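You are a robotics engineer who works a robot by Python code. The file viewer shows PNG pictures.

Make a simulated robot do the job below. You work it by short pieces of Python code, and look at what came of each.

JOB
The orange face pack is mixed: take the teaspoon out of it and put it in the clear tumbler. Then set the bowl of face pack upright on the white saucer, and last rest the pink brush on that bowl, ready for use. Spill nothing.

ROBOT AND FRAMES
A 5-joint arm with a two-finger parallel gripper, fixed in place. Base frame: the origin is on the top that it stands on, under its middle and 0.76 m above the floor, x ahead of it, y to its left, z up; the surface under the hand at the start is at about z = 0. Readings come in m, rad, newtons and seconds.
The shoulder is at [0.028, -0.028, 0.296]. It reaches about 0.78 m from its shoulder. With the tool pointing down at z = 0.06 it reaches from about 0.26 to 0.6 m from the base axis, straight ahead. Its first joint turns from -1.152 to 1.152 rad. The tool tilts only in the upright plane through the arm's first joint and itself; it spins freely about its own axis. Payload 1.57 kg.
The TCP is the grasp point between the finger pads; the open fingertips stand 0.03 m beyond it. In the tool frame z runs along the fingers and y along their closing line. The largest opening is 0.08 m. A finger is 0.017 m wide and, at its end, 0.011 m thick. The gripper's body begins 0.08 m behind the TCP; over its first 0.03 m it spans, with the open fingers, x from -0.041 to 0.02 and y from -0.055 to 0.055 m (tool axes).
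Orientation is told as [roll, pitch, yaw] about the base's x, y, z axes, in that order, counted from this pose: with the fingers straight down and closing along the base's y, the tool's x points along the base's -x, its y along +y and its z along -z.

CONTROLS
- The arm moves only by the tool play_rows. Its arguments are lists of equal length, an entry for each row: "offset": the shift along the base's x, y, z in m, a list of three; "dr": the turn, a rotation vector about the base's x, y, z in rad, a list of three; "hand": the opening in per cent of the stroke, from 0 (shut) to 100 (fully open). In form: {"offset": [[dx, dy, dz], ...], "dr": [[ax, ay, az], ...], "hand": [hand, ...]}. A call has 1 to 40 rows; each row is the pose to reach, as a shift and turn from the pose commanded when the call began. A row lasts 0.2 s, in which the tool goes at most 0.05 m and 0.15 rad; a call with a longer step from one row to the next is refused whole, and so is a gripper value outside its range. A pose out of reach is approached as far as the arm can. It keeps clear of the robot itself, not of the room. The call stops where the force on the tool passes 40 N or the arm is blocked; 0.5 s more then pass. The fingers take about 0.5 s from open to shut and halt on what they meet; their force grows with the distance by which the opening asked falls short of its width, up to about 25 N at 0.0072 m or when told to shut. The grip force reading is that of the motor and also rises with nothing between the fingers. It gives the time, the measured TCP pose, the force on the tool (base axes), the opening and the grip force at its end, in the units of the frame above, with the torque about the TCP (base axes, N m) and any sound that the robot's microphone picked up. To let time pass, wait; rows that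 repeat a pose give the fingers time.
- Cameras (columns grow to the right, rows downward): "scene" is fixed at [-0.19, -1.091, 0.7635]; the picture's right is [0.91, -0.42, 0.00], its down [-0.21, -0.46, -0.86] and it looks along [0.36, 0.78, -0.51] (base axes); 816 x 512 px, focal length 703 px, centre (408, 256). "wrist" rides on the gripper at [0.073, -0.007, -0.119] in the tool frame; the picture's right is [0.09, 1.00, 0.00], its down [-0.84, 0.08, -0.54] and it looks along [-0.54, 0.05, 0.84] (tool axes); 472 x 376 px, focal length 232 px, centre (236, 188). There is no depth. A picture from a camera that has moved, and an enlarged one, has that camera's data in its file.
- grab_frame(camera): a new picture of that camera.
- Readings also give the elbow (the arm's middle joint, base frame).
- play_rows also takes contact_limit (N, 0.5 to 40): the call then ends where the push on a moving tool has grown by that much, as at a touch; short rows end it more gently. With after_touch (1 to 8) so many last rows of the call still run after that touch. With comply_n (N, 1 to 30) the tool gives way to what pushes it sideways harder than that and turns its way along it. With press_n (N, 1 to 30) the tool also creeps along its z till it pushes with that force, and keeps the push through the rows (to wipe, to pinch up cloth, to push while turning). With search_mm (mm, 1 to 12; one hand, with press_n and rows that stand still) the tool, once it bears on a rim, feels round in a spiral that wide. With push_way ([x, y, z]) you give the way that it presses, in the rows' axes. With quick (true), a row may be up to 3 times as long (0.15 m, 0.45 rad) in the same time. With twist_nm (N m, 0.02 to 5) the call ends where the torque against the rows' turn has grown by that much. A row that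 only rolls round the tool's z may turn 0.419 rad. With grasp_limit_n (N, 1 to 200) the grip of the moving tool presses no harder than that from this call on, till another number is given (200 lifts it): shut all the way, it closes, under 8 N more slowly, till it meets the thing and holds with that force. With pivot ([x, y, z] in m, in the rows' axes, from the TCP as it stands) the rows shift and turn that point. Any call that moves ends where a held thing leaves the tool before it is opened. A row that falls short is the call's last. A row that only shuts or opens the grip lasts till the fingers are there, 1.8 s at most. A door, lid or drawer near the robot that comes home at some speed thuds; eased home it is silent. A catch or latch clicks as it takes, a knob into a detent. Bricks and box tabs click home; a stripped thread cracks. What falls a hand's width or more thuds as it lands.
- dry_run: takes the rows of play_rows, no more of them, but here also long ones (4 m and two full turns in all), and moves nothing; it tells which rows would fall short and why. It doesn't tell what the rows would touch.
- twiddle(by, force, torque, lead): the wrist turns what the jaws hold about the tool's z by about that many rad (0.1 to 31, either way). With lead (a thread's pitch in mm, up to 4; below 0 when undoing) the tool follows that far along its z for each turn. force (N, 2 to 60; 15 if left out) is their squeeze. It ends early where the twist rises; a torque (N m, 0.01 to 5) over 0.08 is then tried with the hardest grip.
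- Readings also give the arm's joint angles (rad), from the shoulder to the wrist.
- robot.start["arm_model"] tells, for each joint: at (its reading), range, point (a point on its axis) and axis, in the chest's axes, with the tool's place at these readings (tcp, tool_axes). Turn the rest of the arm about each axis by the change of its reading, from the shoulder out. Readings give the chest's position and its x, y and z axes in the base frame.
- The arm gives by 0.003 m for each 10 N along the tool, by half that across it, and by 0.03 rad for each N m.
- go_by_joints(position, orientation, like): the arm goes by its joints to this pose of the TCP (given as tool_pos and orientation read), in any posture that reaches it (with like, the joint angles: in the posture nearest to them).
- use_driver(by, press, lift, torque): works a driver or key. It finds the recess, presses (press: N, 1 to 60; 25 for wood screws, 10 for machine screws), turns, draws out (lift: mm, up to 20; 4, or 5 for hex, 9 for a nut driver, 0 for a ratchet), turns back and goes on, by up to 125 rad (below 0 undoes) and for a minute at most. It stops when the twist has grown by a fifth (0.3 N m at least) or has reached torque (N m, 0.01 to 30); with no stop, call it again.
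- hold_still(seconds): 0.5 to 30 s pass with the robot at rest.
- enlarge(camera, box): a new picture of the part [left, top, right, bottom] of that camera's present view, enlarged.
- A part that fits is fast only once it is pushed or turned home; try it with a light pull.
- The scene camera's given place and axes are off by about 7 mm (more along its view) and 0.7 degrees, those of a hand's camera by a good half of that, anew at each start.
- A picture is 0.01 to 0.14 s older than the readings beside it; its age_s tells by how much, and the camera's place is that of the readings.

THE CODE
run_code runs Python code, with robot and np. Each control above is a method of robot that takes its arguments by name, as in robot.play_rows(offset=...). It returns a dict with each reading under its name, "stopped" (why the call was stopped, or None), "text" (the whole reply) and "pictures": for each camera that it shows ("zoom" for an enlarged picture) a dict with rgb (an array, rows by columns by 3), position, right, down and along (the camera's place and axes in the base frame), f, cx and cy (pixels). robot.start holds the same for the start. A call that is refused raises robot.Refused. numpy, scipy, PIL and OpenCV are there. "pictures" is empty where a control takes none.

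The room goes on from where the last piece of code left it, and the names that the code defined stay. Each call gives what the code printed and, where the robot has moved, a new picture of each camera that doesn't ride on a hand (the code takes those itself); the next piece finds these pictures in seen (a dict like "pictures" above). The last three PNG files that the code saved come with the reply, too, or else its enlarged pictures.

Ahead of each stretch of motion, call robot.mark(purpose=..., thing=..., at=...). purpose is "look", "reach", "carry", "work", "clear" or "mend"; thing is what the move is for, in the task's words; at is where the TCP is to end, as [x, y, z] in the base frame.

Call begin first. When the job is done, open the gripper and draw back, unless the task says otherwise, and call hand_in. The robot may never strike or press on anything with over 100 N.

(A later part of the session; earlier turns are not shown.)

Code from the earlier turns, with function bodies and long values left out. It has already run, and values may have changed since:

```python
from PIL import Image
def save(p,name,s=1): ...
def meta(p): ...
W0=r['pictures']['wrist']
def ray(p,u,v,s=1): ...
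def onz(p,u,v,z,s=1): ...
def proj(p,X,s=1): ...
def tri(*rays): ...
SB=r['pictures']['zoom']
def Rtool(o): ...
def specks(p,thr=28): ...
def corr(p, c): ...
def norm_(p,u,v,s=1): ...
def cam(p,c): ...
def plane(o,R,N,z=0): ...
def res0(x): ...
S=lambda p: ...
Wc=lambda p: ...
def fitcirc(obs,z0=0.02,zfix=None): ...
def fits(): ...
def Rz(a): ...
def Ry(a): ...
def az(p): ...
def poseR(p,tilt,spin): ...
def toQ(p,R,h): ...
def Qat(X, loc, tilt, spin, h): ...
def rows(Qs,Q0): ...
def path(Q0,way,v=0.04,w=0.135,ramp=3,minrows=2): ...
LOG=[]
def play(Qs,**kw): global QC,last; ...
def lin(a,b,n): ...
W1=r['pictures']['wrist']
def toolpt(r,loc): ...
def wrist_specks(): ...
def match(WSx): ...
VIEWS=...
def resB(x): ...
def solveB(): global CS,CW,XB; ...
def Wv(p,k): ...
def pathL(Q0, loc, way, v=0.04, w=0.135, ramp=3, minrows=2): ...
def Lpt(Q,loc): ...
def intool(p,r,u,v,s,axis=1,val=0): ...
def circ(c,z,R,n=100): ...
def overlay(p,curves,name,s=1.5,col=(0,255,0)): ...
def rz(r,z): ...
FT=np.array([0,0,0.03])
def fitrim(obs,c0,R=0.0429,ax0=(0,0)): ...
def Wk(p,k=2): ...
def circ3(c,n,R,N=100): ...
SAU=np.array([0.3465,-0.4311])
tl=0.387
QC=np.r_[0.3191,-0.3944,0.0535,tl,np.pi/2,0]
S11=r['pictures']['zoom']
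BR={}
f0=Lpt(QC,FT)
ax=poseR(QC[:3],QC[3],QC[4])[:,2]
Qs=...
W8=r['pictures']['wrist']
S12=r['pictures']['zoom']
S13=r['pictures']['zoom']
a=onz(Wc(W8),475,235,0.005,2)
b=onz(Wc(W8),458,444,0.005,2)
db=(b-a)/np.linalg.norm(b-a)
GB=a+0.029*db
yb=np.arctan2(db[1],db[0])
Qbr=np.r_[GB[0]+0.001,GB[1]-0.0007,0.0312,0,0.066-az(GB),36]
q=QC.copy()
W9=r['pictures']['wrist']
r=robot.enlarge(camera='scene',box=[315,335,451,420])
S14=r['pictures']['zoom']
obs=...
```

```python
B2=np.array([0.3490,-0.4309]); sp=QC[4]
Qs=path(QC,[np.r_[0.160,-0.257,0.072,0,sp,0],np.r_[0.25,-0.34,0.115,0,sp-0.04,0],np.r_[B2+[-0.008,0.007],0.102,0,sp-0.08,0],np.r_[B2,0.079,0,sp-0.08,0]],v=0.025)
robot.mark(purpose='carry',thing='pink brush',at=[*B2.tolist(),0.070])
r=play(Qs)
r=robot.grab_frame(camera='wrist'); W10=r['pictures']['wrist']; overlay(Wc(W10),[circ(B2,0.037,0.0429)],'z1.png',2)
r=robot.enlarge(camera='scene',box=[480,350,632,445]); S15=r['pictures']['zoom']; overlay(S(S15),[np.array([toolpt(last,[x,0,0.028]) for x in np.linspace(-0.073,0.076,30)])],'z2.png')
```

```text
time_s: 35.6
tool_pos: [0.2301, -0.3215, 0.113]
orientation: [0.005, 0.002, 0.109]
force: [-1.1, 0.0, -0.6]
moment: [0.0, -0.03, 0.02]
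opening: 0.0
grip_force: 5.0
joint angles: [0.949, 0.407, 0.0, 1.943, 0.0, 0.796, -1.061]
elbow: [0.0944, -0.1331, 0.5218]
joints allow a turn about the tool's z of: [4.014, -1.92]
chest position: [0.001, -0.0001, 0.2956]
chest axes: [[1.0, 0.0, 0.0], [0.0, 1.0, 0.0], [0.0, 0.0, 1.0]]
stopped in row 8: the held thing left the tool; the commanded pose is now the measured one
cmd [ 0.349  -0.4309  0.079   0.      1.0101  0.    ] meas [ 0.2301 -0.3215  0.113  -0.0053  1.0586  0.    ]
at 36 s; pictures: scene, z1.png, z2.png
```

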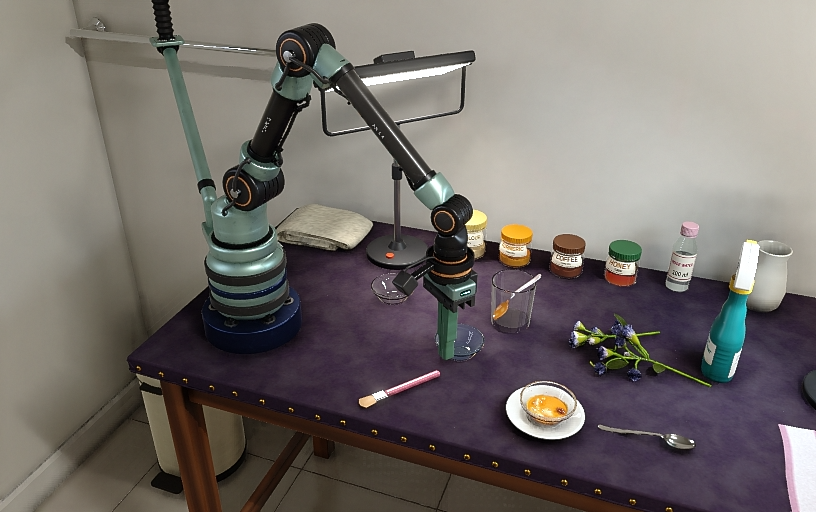

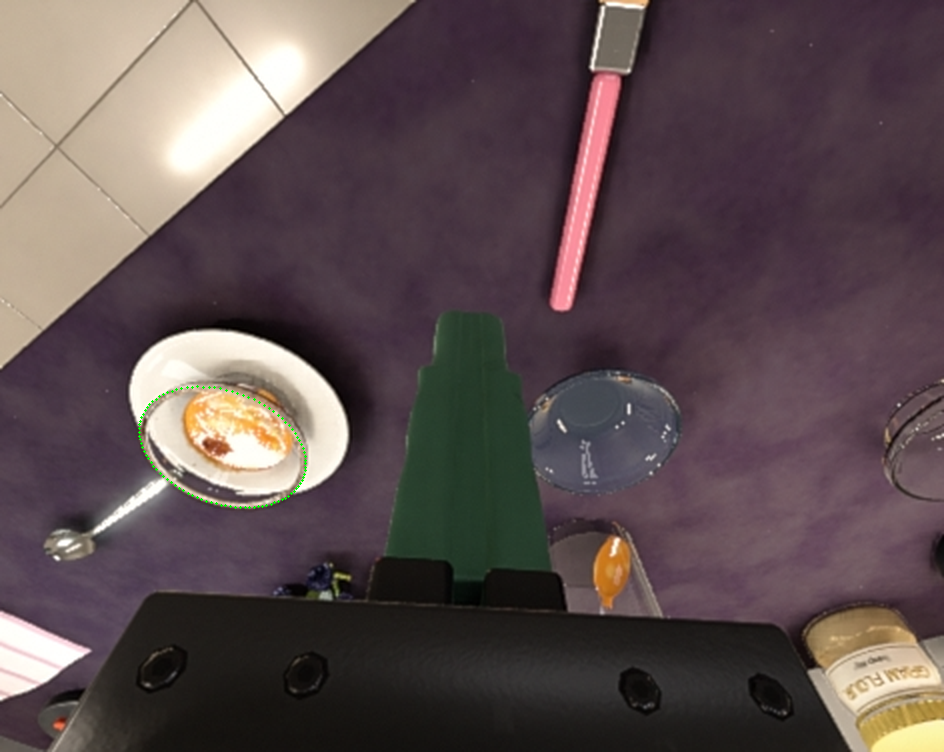

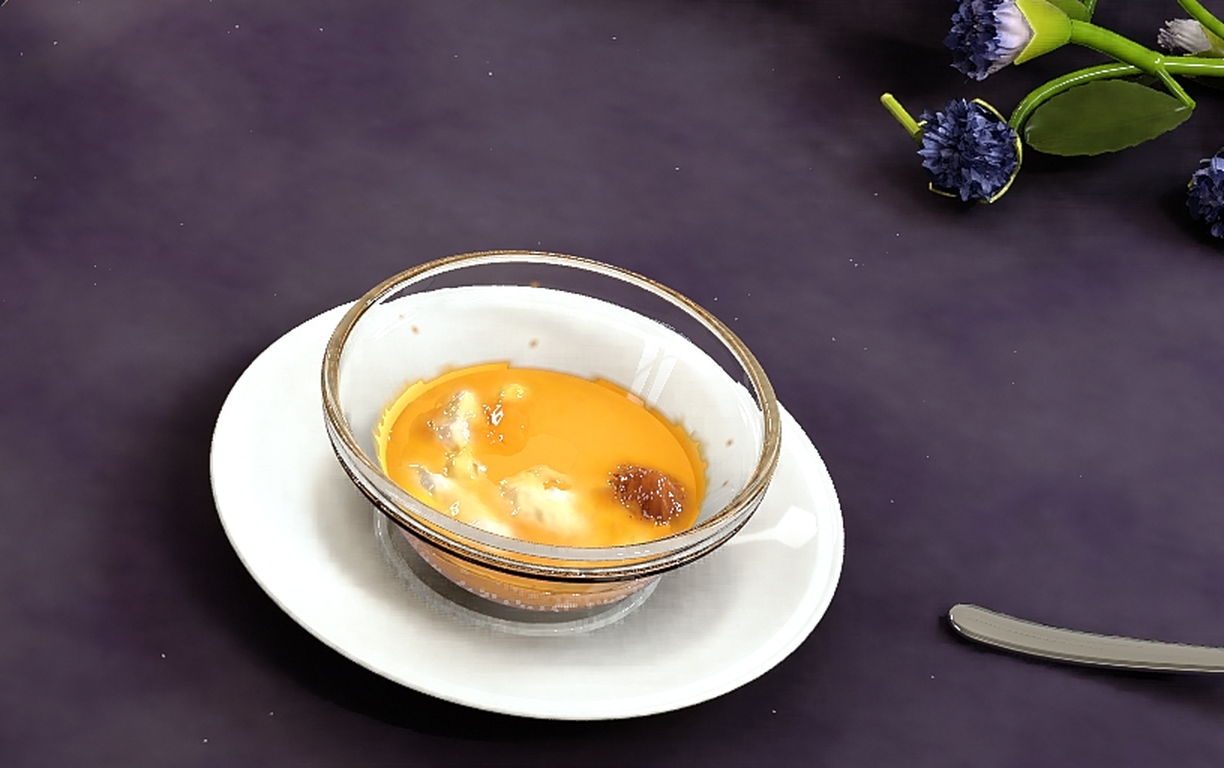

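```python
rdrop=last; rgrip=LOG[-2]
r=robot.enlarge(camera='scene',box=[350,355,446,415]); SB2=r['pictures']['zoom']; save(SB2,'z1.png',1.5)
r=robot.enlarge(camera='wrist',box=[245,110,325,174]); WB2=r['pictures']['zoom']; save(WB2,'z2.png',2)
r=robot.enlarge(camera='wrist',box=[265,0,345,64]); WB3=r['pictures']['zoom']; save(WB3,'z3.png',2)
WS3=wrist_specks(); NS3,NW3=match(WS3)
for sx in (1,-1):
  for sy in (1,-1): print(sx,sy,proj(S(S14),toolpt(rgrip,[sx*0.0082,sy*(rgrip['opening']/2+0.0009),0.030]),1.5))
VIEWS.append(dict(p=meta(W10),r=last,NS=NS3,NW=NW3,sf=[]))
VIEWS.append(dict(p=None,r=LOG[-4],NS=None,NW=None,sf=[(meta(S12),1,1,(523,262)),(meta(S12),-1,1,(602,235)),(meta(S12),1,-1,(606,370))]))
print(LOG[-4]['tool_pos']); solveB()
```

```text
66 41 [-0.0002  0.0015]
1 1 [559.6008 418.0821]
1 -1 [588.9051 455.6122]
-1 1 [639.2323 390.1608]
-1 -1 [668.985  427.2512]
[0.15, -0.2503, 0.0628]
[-0.0041 -0.003   0.0072  0.0068  0.0001 -0.0036  0.0021 -0.0044  0.005
 -0.0005 -0.0032  0.0006] [ 0.0409  0.0082  0.0304  0.0868 -0.0012] [[-0.0002  0.0007 -0.0005  0.0006  0.0011 -0.0011]
 [ 0.0006  0.0004  0.0002  0.0001 -0.0005  0.0001]
 [-0.0002 -0.0012  0.0008 -0.0007  0.      0.0002]
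 [ 0.      0.0002  0.     -0.0008 -0.0008  0.0002]
 [ 0.0002 -0.0005 -0.0004 -0.0004 -0.0002 -0.0001]] 73.18856659798904
at 36 s; pictures: z1.png, z2.png, z3.png
```

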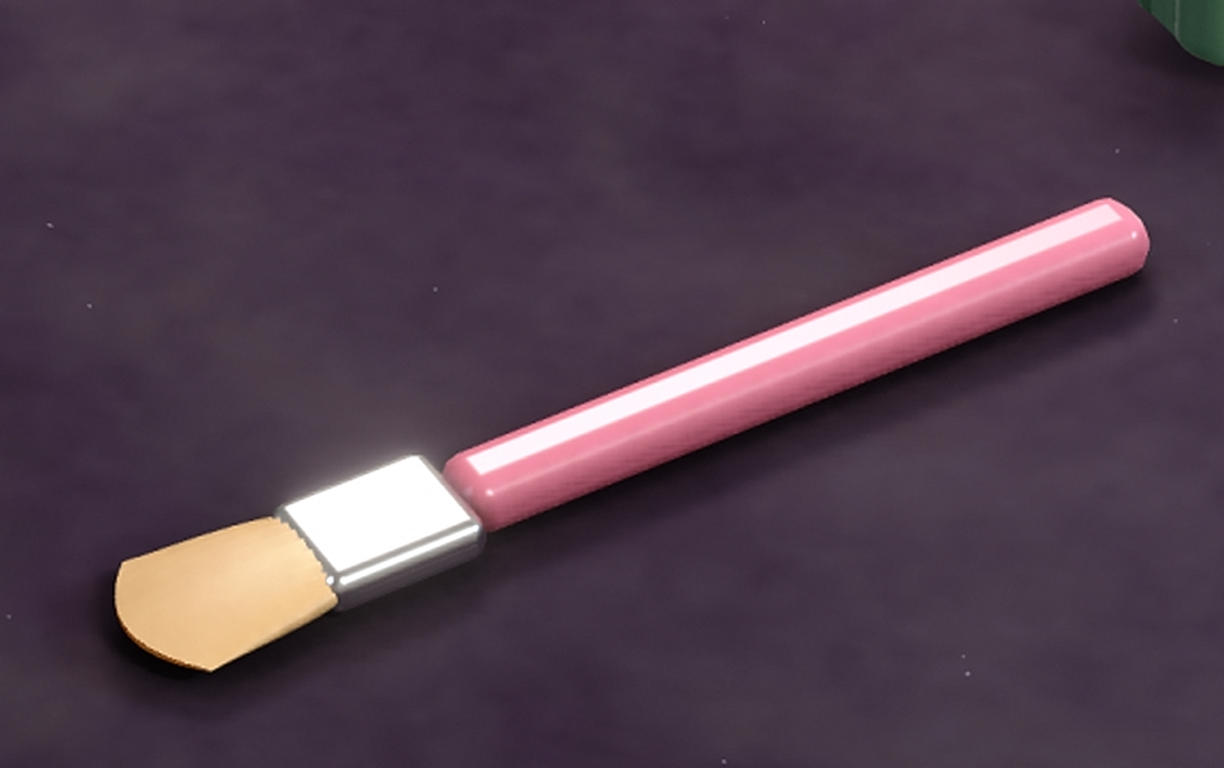

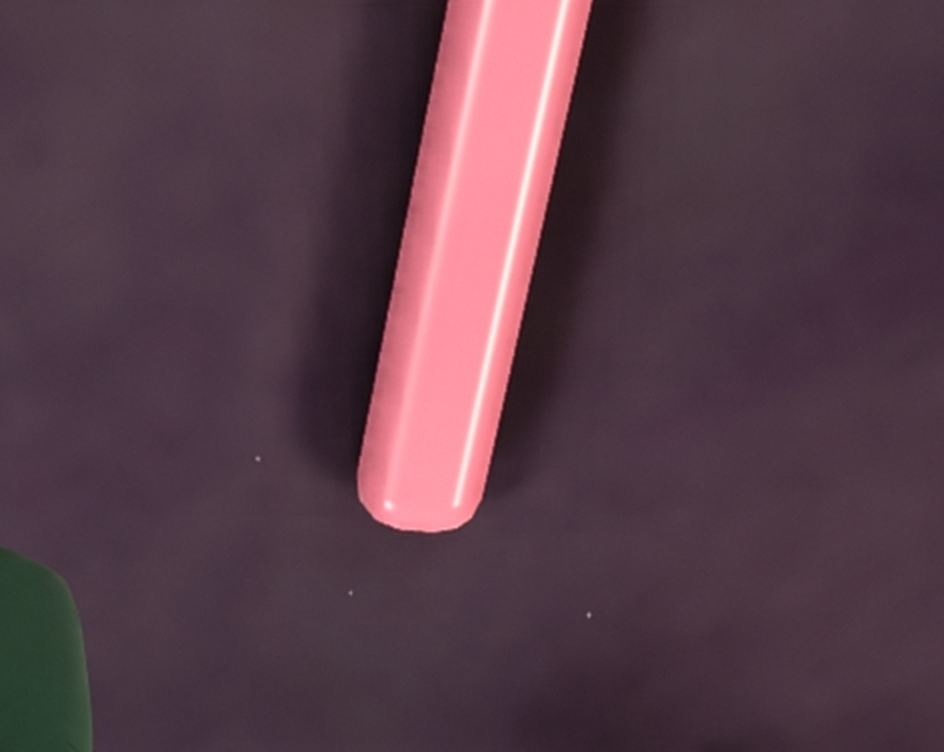

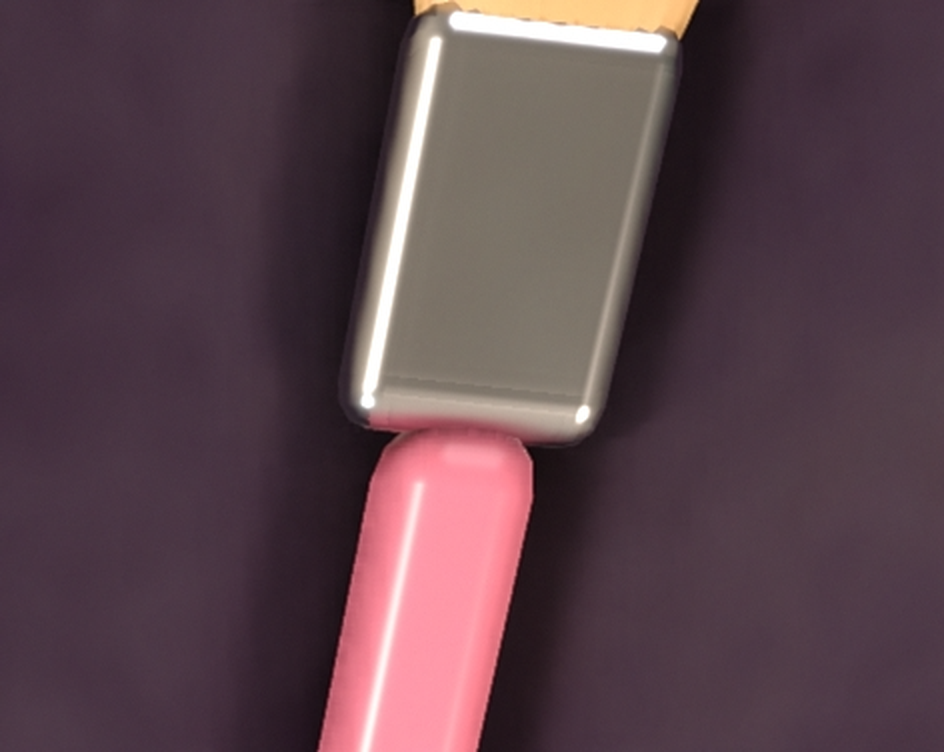

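```python
print('end',tri(ray(S(SB2),1141,228,1.5),ray(Wv(WB2,3),418,524,2)))
print('ferrule top near corner',tri(ray(S(SB2),339,573,1.5),ray(Wv(WB3,3),452,35,2)))
print('ferrule top near corner2',tri(ray(S(SB2),470,517,1.5),ray(Wv(WB3,3),392,378,2)))
print('ferrule top far corner2',tri(ray(S(SB2),418,457,1.5),ray(Wv(WB3,3),577,395,2)))
for z in (0.002,0.003,0.004,0.005):
    print(z,onz(Wv(WB3,3),451,490,z,2),onz(Wv(WB2,3),423,485,z,2),onz(S(SB2),490,486,z,1.5),onz(S(SB2),1120,237,z,1.5))
print('width',np.linalg.norm(onz(Wv(WB3,3),369,488,0.003,2)-onz(Wv(WB3,3),532,502,0.003,2)))
o,d1=ray(S(SB2),780,325,1.5); o,d2=ray(S(SB2),811,402,1.5); print('silhouette',np.linalg.norm(d1-d2)*np.linalg.norm(onz(S(SB2),795,363,0.003,1.5)-o))
print('tip z at grip',toolpt(rgrip,[0,0,0.0304]))
```

```text
end (array([ 0.2467, -0.2684,  0.0022]), [0.000305783040069497, 0.00030578304006955754])
ferrule top near corner (array([ 0.1238, -0.2898,  0.0058]), [0.0001510215464974158, 0.00015102154649735685])
ferrule top near corner2 (array([ 0.1421, -0.2877,  0.0066]), [0.0005032771499451043, 0.0005032771499450399])
ferrule top far corner2 (array([ 0.1404, -0.2754,  0.0072]), [0.00035841893555059657, 0.00035841893555058405])
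0.002 [ 0.1467 -0.2803  0.002 ] [ 0.2427 -0.269   0.002 ] [ 0.1491 -0.279   0.002 ] [ 0.2438 -0.2686  0.002 ]
0.003 [ 0.1467 -0.2805  0.003 ] [ 0.2424 -0.2693  0.003 ] [ 0.1487 -0.28    0.003 ] [ 0.2432 -0.2697  0.003 ]
0.004 [ 0.1468 -0.2808  0.004 ] [ 0.242  -0.2696  0.004 ] [ 0.1482 -0.2811  0.004 ] [ 0.2427 -0.2708  0.004 ]
0.005 [ 0.1468 -0.281   0.005 ] [ 0.2416 -0.2699  0.005 ] [ 0.1478 -0.2821  0.005 ] [ 0.2421 -0.2718  0.005 ]
width 0.011420493080544825
silhouette 0.010534934312004862
tip z at grip [ 0.1523 -0.2505  0.0016]
at 36 s; pictures: none, as the robot has not moved
```

```python
GB=np.array([0.172,-0.2774]); yb=0.114
Qbr=np.r_[GB+[0.0005,0],0.0265,0,yb-az(GB),36]
robot.mark(purpose='mend',thing='pink brush',at=[*GB.tolist(),0.029])
q1=Qbr.copy(); q1[:3]+=[0.005,-0.004,0.05]; q2=Qbr.copy(); q2[2]=0.036
r=play(path(QC,[q1,q2],v=0.025))
r=play(lin(QC,Qbr,6),contact_limit=2.5)
r=robot.grab_frame(camera='wrist'); W11=r['pictures']['wrist']; save(W11,'z1.png',2)
r=robot.enlarge(camera='scene',box=[350,355,446,415]); S16=r['pictures']['zoom']; save(S16,'z2.png',1.5)
```

```text
time_s: 37.7
tool_pos: [0.1727, -0.2783, 0.036]
orientation: [0.001, 0.003, 0.113]
force: [0.8, -0.3, -0.2]
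moment: [0.0, 0.03, -0.01]
opening: 0.0291
grip_force: 0.0
joint angles: [1.016, 0.469, 0.0, 2.239, 0.0, 0.436, -1.129]
elbow: [0.0917, -0.1498, 0.5138]
joints allow a turn about the tool's z of: [4.014, -1.745]
chest position: [0.001, -0.0001, 0.2956]
chest axes: [[1.0, 0.0, 0.0], [0.0, 1.0, 0.0], [0.0, 0.0, 1.0]]
cmd [ 0.1725 -0.2774  0.036   0.      1.1298 36.    ] meas [ 0.1727 -0.2783  0.036  -0.0022  1.1284 36.    ]
time_s: 39.3
tool_pos: [0.1709, -0.2773, 0.0296]
orientation: [0.001, 0.003, 0.113]
force: [0.5, -0.5, 0.5]
moment: [0.01, 0.0, -0.07]
opening: 0.0291
grip_force: 0.1
joint angles: [1.016, 0.49, 0.0, 2.236, 0.0, 0.419, -1.129]
elbow: [0.0943, -0.1537, 0.511]
joints allow a turn about the tool's z of: [4.014, -1.745]
chest position: [0.001, -0.0001, 0.2956]
chest axes: [[1.0, 0.0, 0.0], [0.0, 1.0, 0.0], [0.0, 0.0, 1.0]]
stopped in row 5: the force on the tool changed by as much as was asked; the commanded pose now lies on the row's line, as far along as the tool got
cmd [ 0.1725 -0.2774  0.0265  0.      1.1298 36.    ] meas [ 0.1709 -0.2773  0.0296 -0.0022  1.1315 36.    ]
at 39 s; pictures: scene, z1.png, z2.png
```

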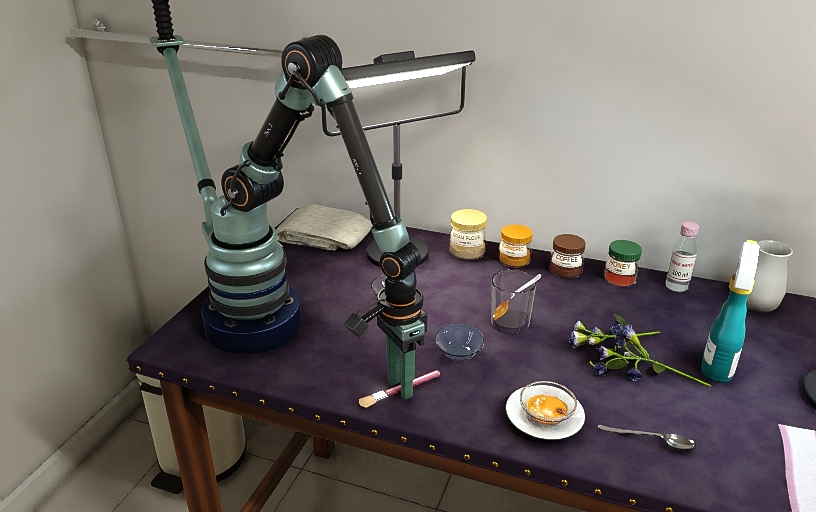

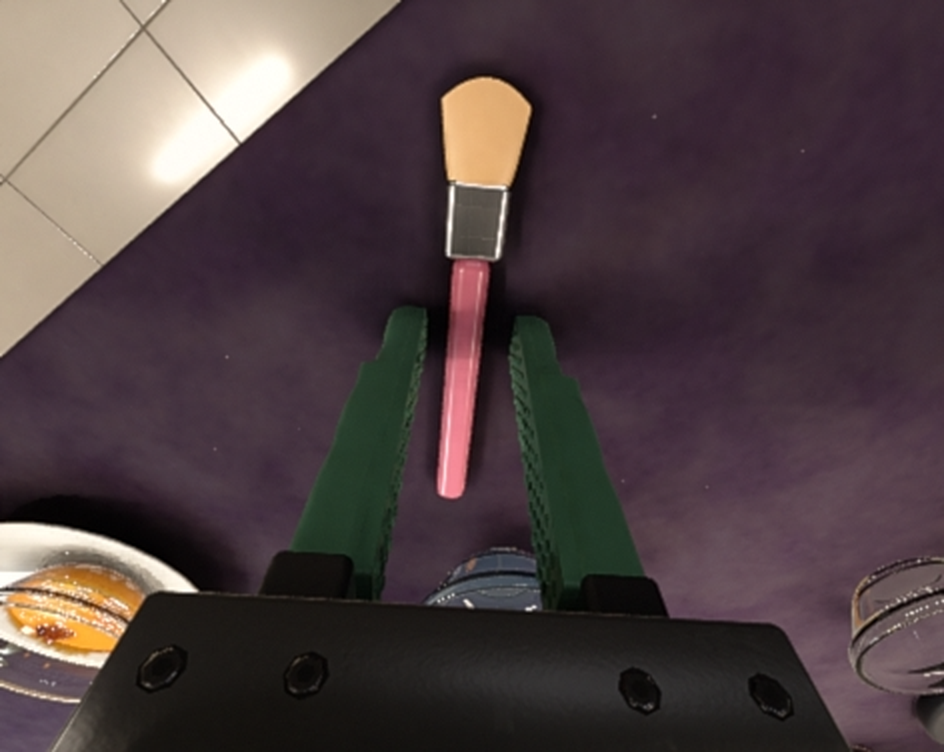

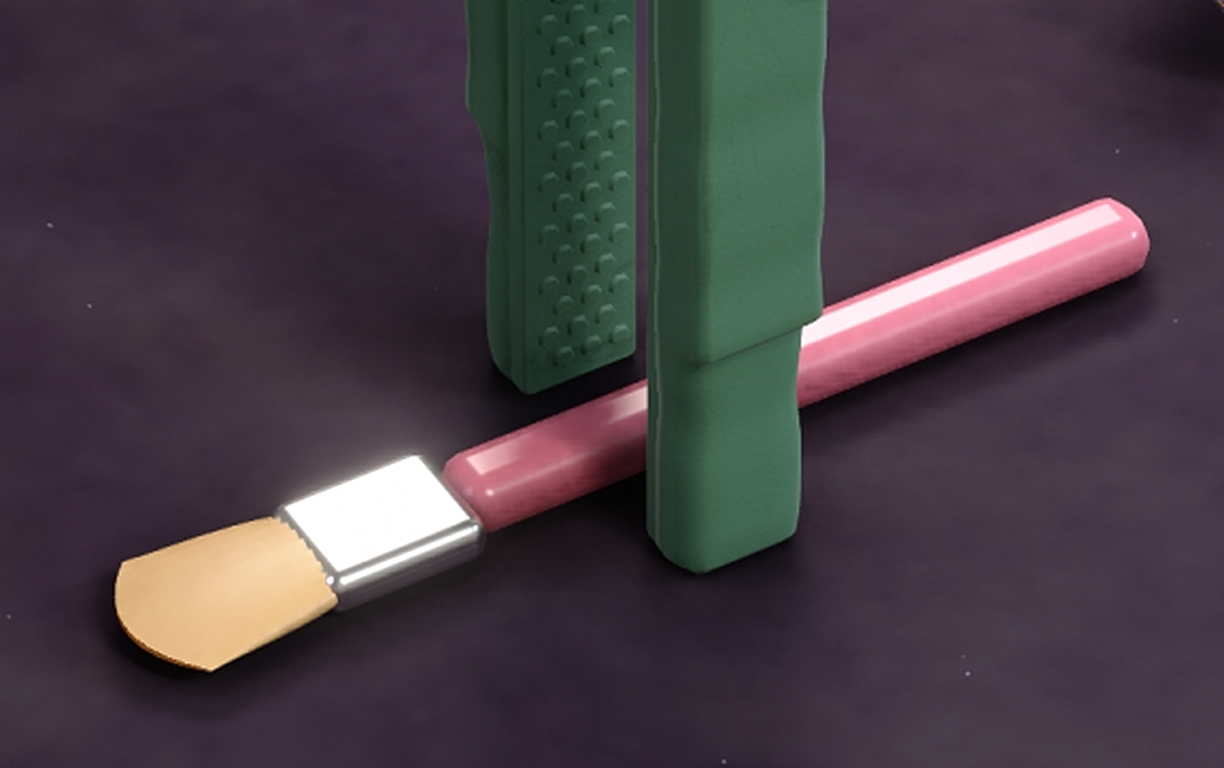

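```python
QC=np.r_[0.1725,-0.2774,0.0295,0,1.1298,36]
q=QC.copy(); q[5]=0
r=play([q],grasp_limit_n=12)
Wa=robot.enlarge(camera='wrist',box=[170,80,310,192])['pictures']['zoom']
q=QC.copy(); q[:3]+=[0.002,-0.002,0.02]
robot.mark(purpose='carry',thing='pink brush',at=[*B2.tolist(),0.068])
r=play(path(QC,[q],v=0.012,ramp=2))
Wb=robot.enlarge(camera='wrist',box=[170,80,310,192])['pictures']['zoom']
Image.fromarray(np.hstack([Wa['rgb'],Wb['rgb']]).astype(np.uint8)).resize((1416,564),Image.LANCZOS).save('z1.png')
r=robot.enlarge(camera='scene',box=[350,345,446,405]); S17=r['pictures']['zoom']; overlay(S(S17),[np.array([toolpt(last,[x,0,0.0265]) for x in np.linspace(-0.075,0.075,30)])],'z2.png')
```

```text
time_s: 40.9
tool_pos: [0.1709, -0.2774, 0.0296]
orientation: [0.001, 0.003, 0.113]
force: [0.0, 0.2, 0.5]
mean force: [-0.03, 0.19, 0.14]
moment: [0.02, -0.02, -0.03]
opening: 0.0104
grip_force: 13.2
joint angles: [1.016, 0.49, 0.0, 2.236, 0.0, 0.419, -1.129]
elbow: [0.0943, -0.1537, 0.511]
joints allow a turn about the tool's z of: [4.014, -1.745]
chest position: [0.001, -0.0001, 0.2956]
chest axes: [[1.0, 0.0, 0.0], [0.0, 1.0, 0.0], [0.0, 0.0, 1.0]]
cmd [ 0.1725 -0.2774  0.0295  0.      1.1298  0.    ] meas [ 0.1709 -0.2774  0.0296 -0.0022  1.1316  0.    ]
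time_s: 42.0
tool_pos: [0.1745, -0.2793, 0.0495]
orientation: [0.001, 0.001, 0.113]
force: [1.1, -1.0, -0.2]
moment: [0.01, 0.02, -0.05]
opening: 0.0099
grip_force: 13.2
joint angles: [1.014, 0.426, 0.0, 2.232, 0.0, 0.487, -1.127]
elbow: [0.0881, -0.1408, 0.5218]
joints allow a turn about the tool's z of: [4.014, -1.745]
chest position: [0.001, -0.0001, 0.2956]
chest axes: [[1.0, 0.0, 0.0], [0.0, 1.0, 0.0], [0.0, 0.0, 1.0]]
cmd [ 0.1745 -0.2794  0.0495  0.      1.1298  0.    ] meas [ 0.1745 -0.2793  0.0495 -0.0013  1.1254  0.    ]
at 42 s; pictures: scene, z1.png, z2.png
```

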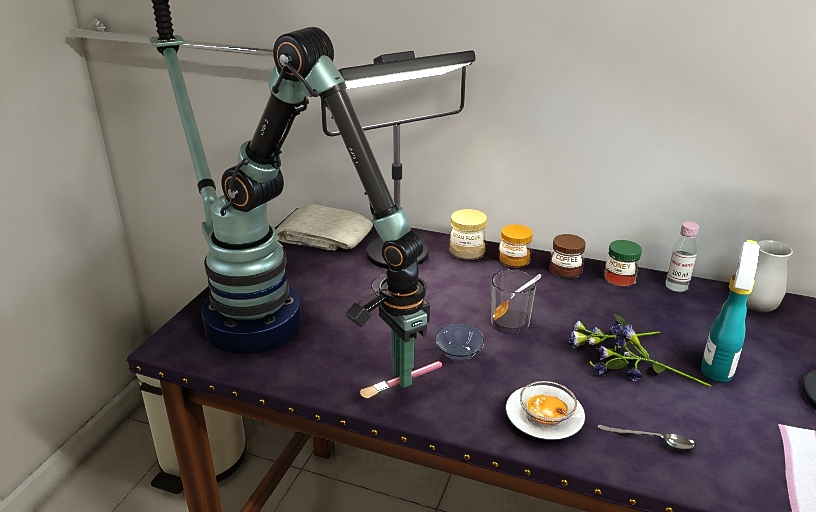

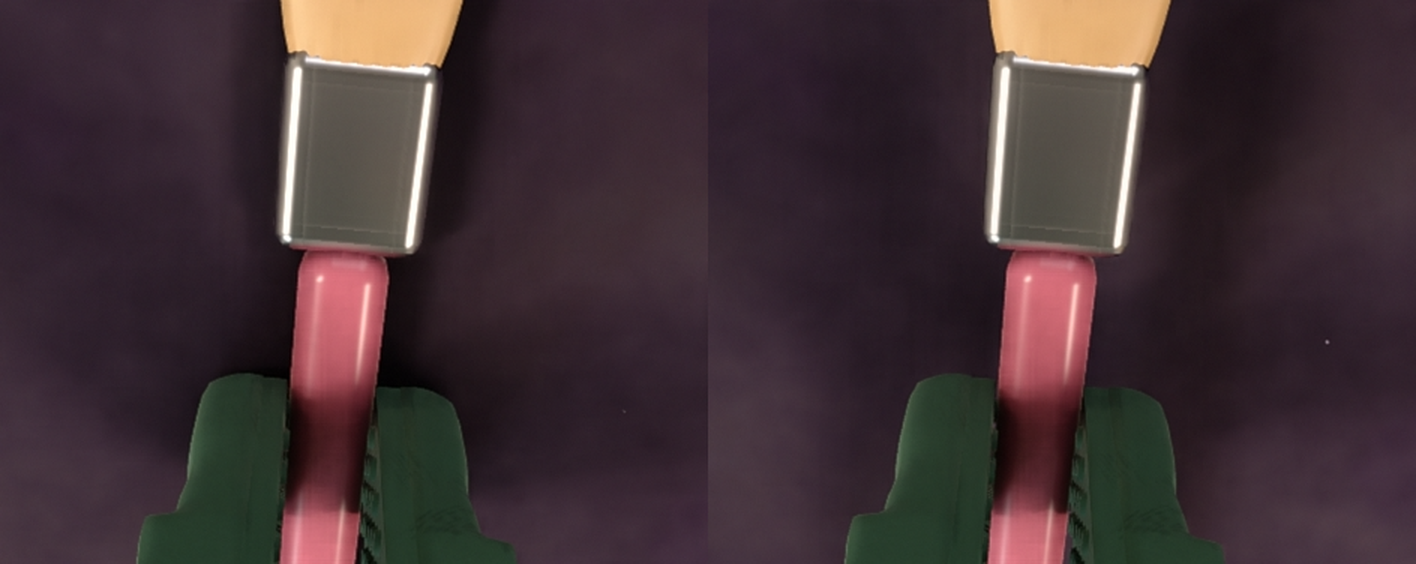

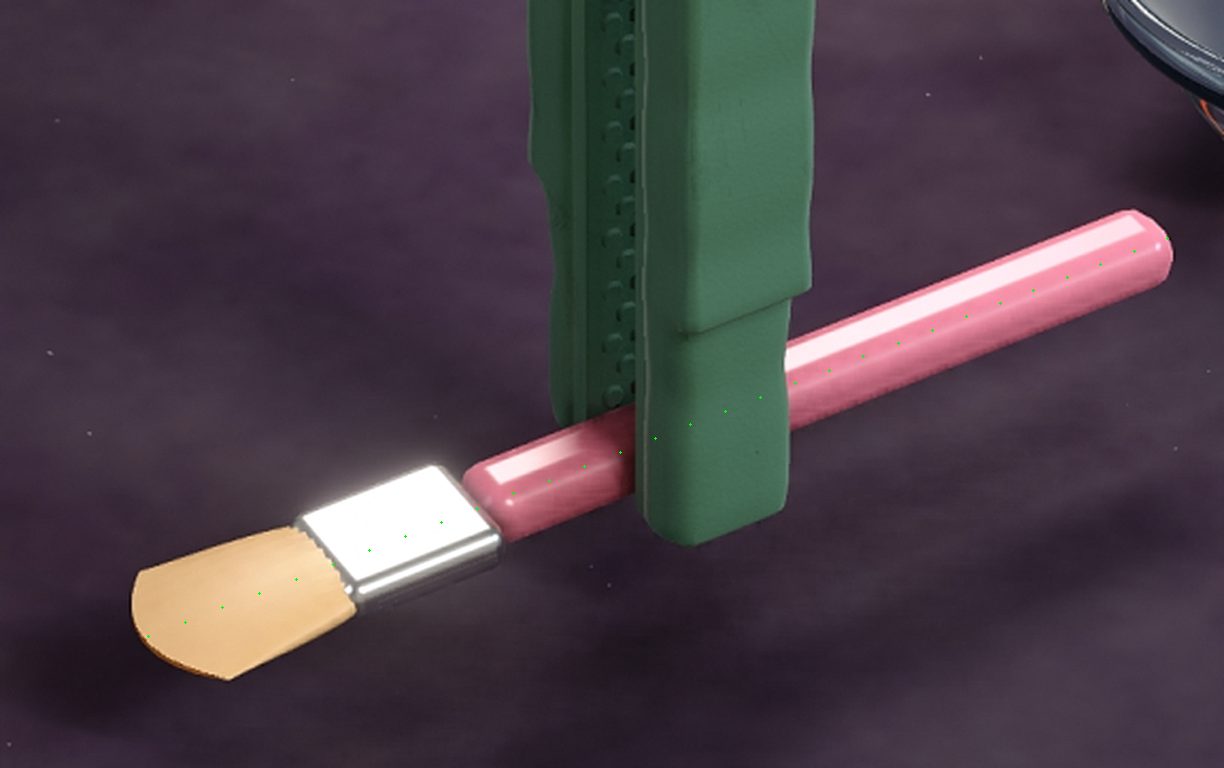

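```python
sp=QC[4]
c,e=fitcirc([(S(S13),1.5,[(348,275),(385,182),(470,125),(600,104),(750,130),(880,208),(949,335)]),(Wv(W10,3),2,[(139,430),(165,478),(245,508),(295,495)])]); print(c,e)
B2=np.array([0.3490,-0.4310])
Qs=path(QC,[np.r_[0.190,-0.294,0.077,0,sp,0],np.r_[0.26,-0.355,0.094,0,sp-0.03,0],np.r_[B2+[-0.008,0.007],0.089,0,sp-0.06,0],np.r_[B2,0.075,0,sp-0.06,0]],v=0.02)
r=play(Qs)
r=robot.grab_frame(camera='wrist'); W12=r['pictures']['wrist']; overlay(Wc(W12),[circ(B2,0.037,0.0429)],'z1.png',2)
r=robot.enlarge(camera='scene',box=[480,350,632,445]); S15=r['pictures']['zoom']; overlay(S(S15),[np.array([toolpt(last,[x,0,0.0265]) for x in np.linspace(-0.075,0.075,30)])],'z2.png')
```

```text
[ 0.3494 -0.4307  0.0368  0.0433] 1.4689115465337381
time_s: 45.6
tool_pos: [0.3494, -0.4312, 0.0743]
orientation: [-0.001, -0.001, 0.184]
force: [-0.1, 0.4, -1.0]
moment: [0.02, -0.01, 0.01]
opening: 0.0099
grip_force: 12.7
joint angles: [0.89, 1.04, 0.0, 1.0, 0.0, 1.1, -1.073]
elbow: [0.1709, -0.2121, 0.4067]
joints allow a turn about the tool's z of: [4.014, -1.92]
chest position: [0.001, -0.0001, 0.2956]
chest axes: [[1.0, 0.0, 0.0], [0.0, 1.0, 0.0], [0.0, 0.0, 1.0]]
cmd [ 0.349  -0.431   0.075   0.      1.0698  0.    ] meas [ 0.3494 -0.4312  0.0743  0.0014  1.0738  0.    ]
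at 46 s; pictures: scene, z1.png, z2.png
```

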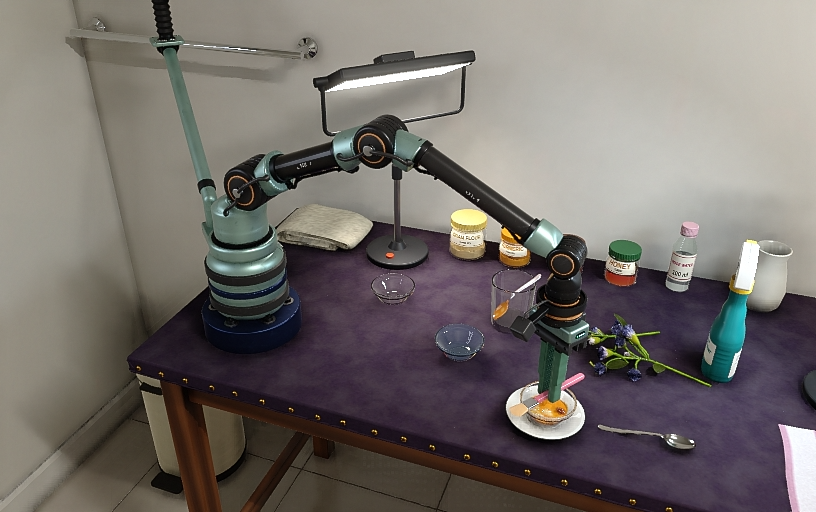

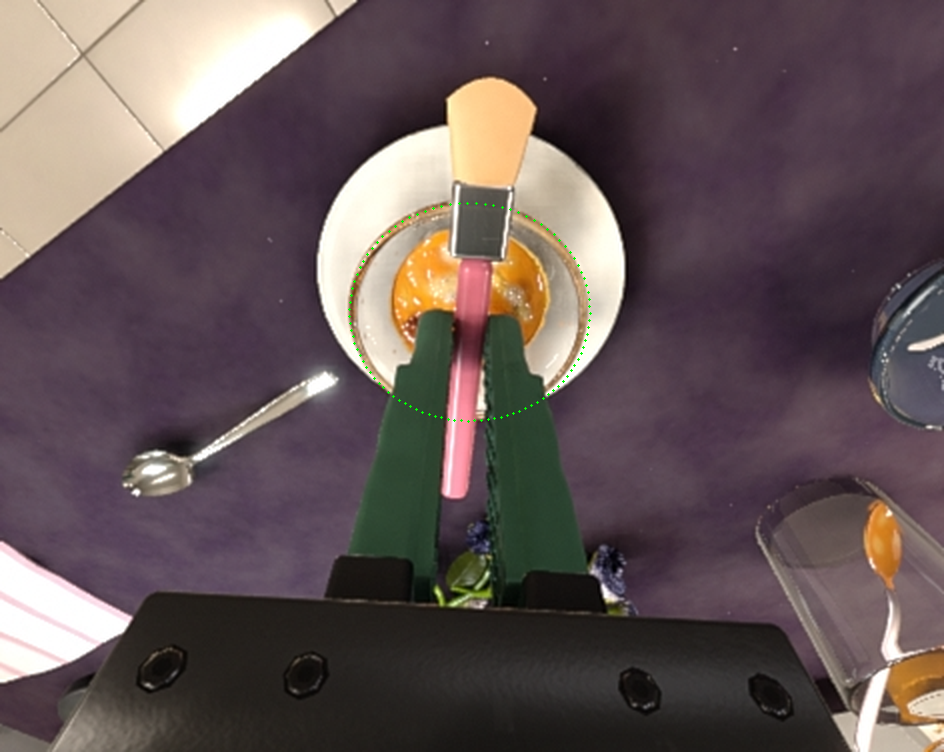

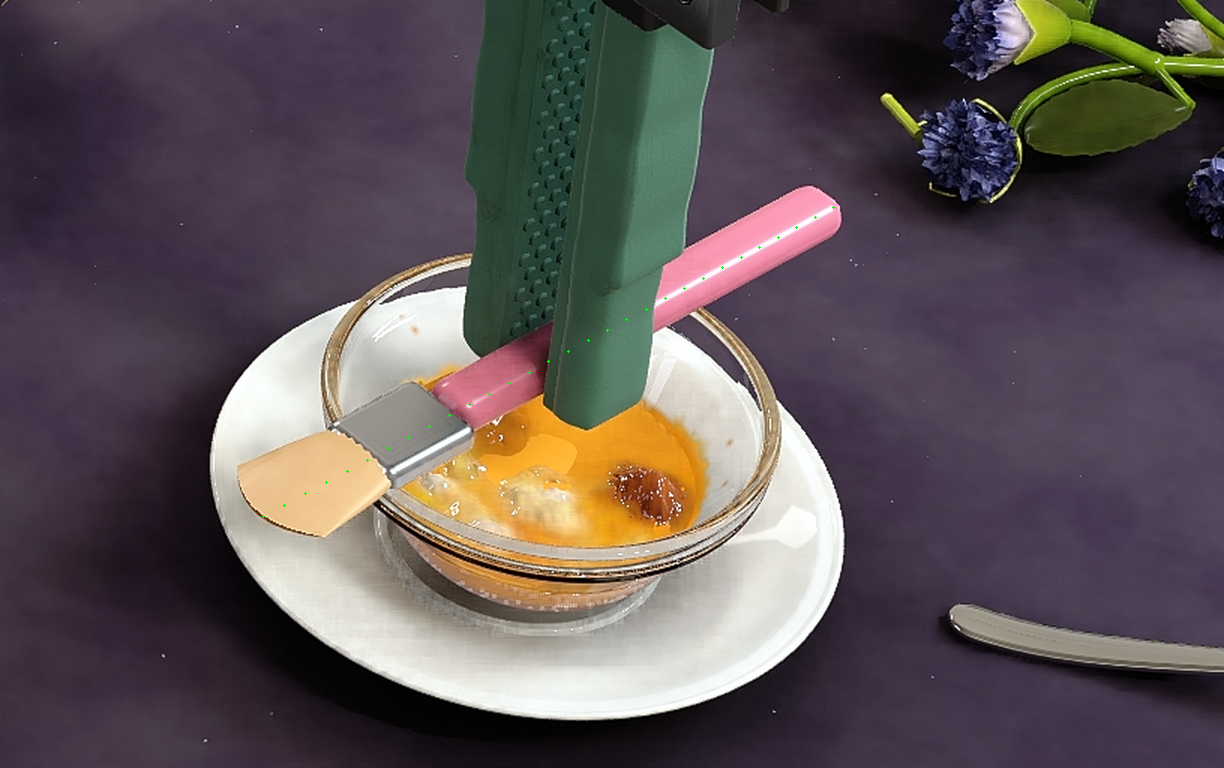

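```python
q=QC.copy(); q[2]=0.0655
r=play(lin(QC,q,6),contact_limit=1.5)
r=robot.enlarge(camera='scene',box=[480,350,632,445]); S18=r['pictures']['zoom']; save(S18,'z2.png',1.5)
```

```text
time_s: 47.4
tool_pos: [0.3491, -0.4306, 0.0689]
orientation: [-0.003, -0.003, 0.184]
force: [-0.3, 0.1, 1.7]
moment: [0.02, -0.07, 0.01]
opening: 0.0099
grip_force: 13.3
joint angles: [0.89, 1.051, 0.0, 1.004, 0.0, 1.086, -1.073]
elbow: [0.1739, -0.2148, 0.4]
joints allow a turn about the tool's z of: [4.014, -1.92]
chest position: [0.001, -0.0001, 0.2956]
chest axes: [[1.0, 0.0, 0.0], [0.0, 1.0, 0.0], [0.0, 0.0, 1.0]]
stopped in row 6: the force on the tool changed by as much as was asked; the commanded pose now lies on the row's line, as far along as the tool got
cmd [ 0.349  -0.431   0.0655  0.      1.0698  0.    ] meas [ 0.3491 -0.4306  0.0689  0.0041  1.0735  0.    ]
at 47 s; pictures: scene, z2.png
```

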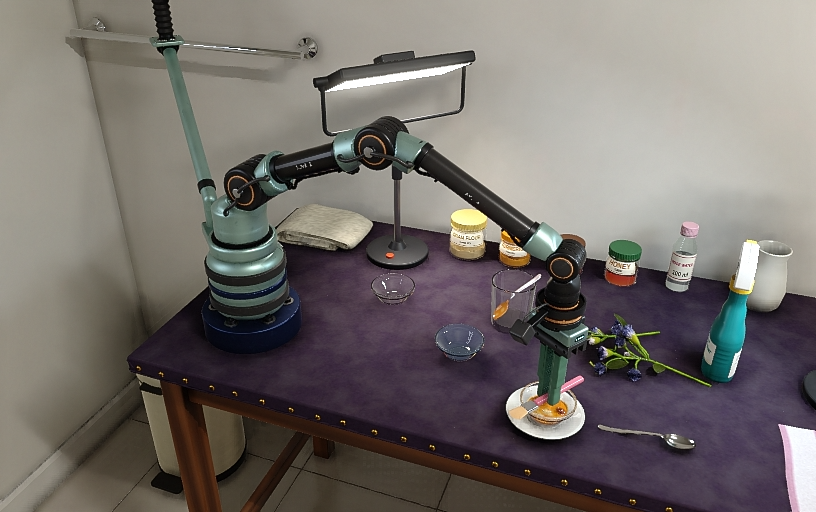

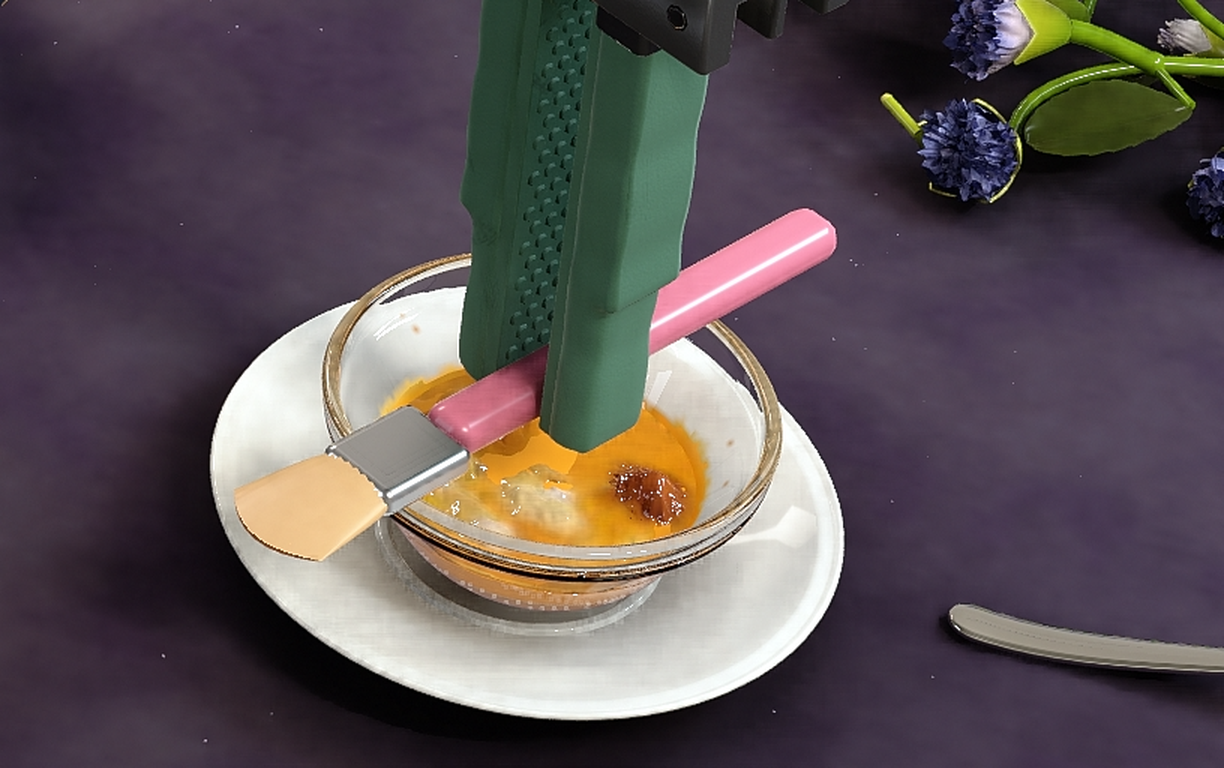

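```python
QC=np.r_[0.349,-0.431,0.0685,0,1.0698,0]
Qf=np.r_[0.315,-0.39,0.22,0,1.0698,100]
robot.mark(purpose='clear',thing='pink brush',at=Qf[:3].tolist())
q=QC.copy(); q[5]=33
q1=q.copy(); q1[2]+=0.035; q1[5]=38
r=play([q]+list(path(q,[q1,Qf],v=0.03)))
r=robot.grab_frame(camera='wrist'); W13=r['pictures']['wrist']; save(W13,'z1.png',2)
r=robot.enlarge(camera='scene',box=[480,355,632,450]); S19=r['pictures']['zoom']; save(S19,'z2.png',1.5)
r=robot.enlarge(camera='scene',box=[350,245,680,452]); S20=r['pictures']['zoom']; save(S20,'z3.png',1.5)
```

```text
time_s: 50.2
tool_pos: [0.3135, -0.3895, 0.222]
orientation: [-0.005, -0.003, 0.183]
force: [0.2, -0.4, -0.1]
moment: [0.01, 0.03, 0.0]
opening: 0.08
grip_force: 0.1
joint angles: [0.894, 0.585, 0.0, 1.269, 0.0, 1.283, -1.077]
elbow: [0.1271, -0.1575, 0.4962]
joints allow a turn about the tool's z of: [4.014, -1.92]
chest position: [0.001, -0.0001, 0.2956]
chest axes: [[1.0, 0.0, 0.0], [0.0, 1.0, 0.0], [0.0, 0.0, 1.0]]
cmd [  0.315   -0.39     0.22     0.       1.0698 100.    ] meas [  0.3135  -0.3895   0.222    0.0058   1.0761 100.    ]
at 50 s; pictures: scene, z1.png, z2.png, z3.png
```

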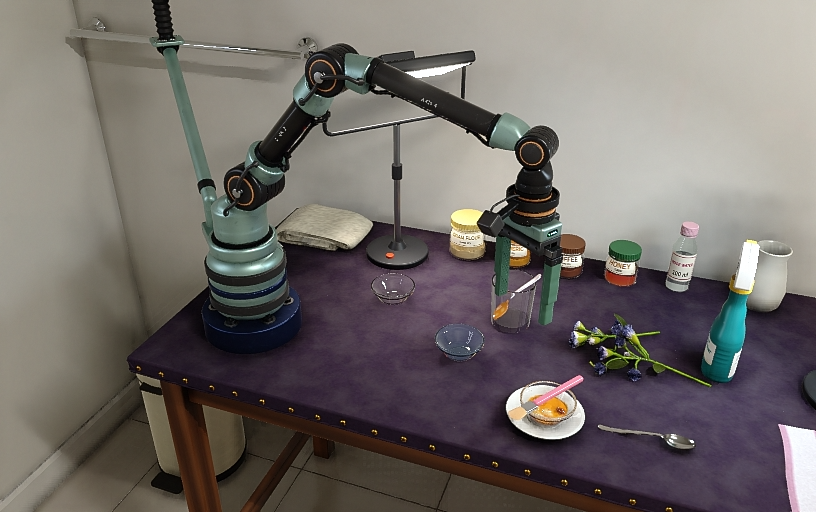

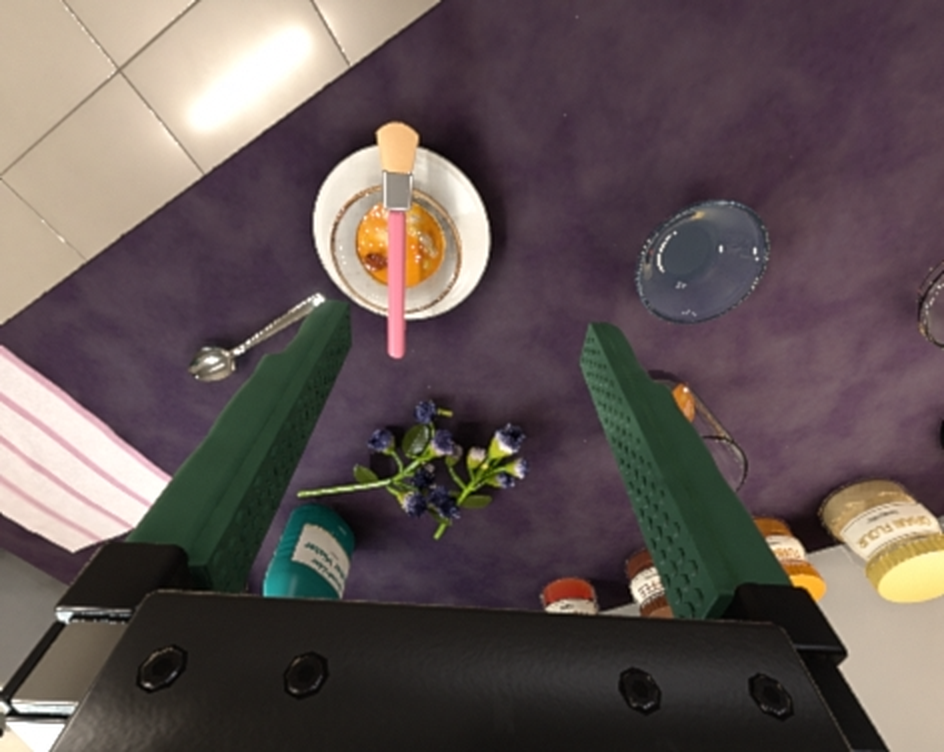

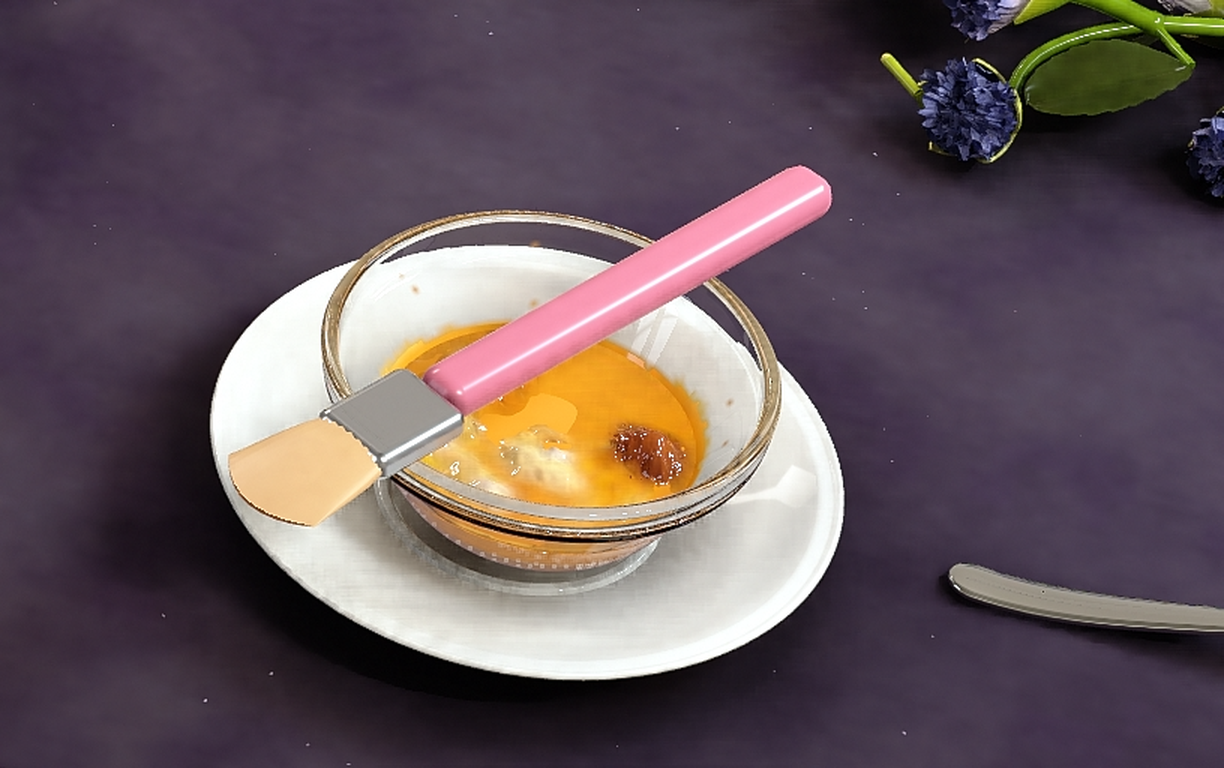

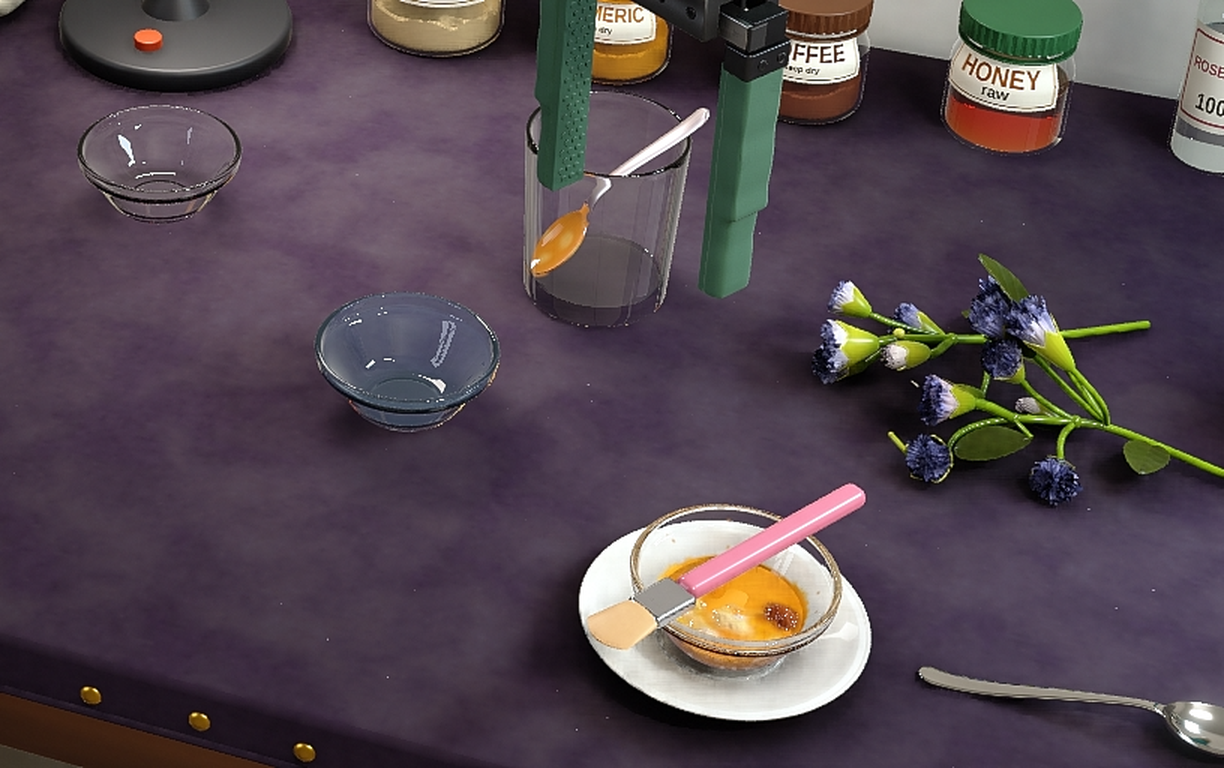

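```python
import time; time.sleep(2.4)
r=robot.enlarge(camera='scene',box=[480,355,632,450]); S21=r['pictures']['zoom']; save(S21,'z2.png',1.0)
def pink(p):
    a=np.array(p['rgb']).astype(int); m=(a[...,0]>200)&(a[...,0]-a[...,1]>60)&(a[...,2]>a[...,1]+10); return np.argwhere(m).mean(0),m.sum()
print(pink(S19),pink(S21))
```

```text
(array([190.9261, 420.9591]), np.int64(9529)) (array([190.8823, 421.0303]), np.int64(9533))
at 50 s; pictures: z2.png
```

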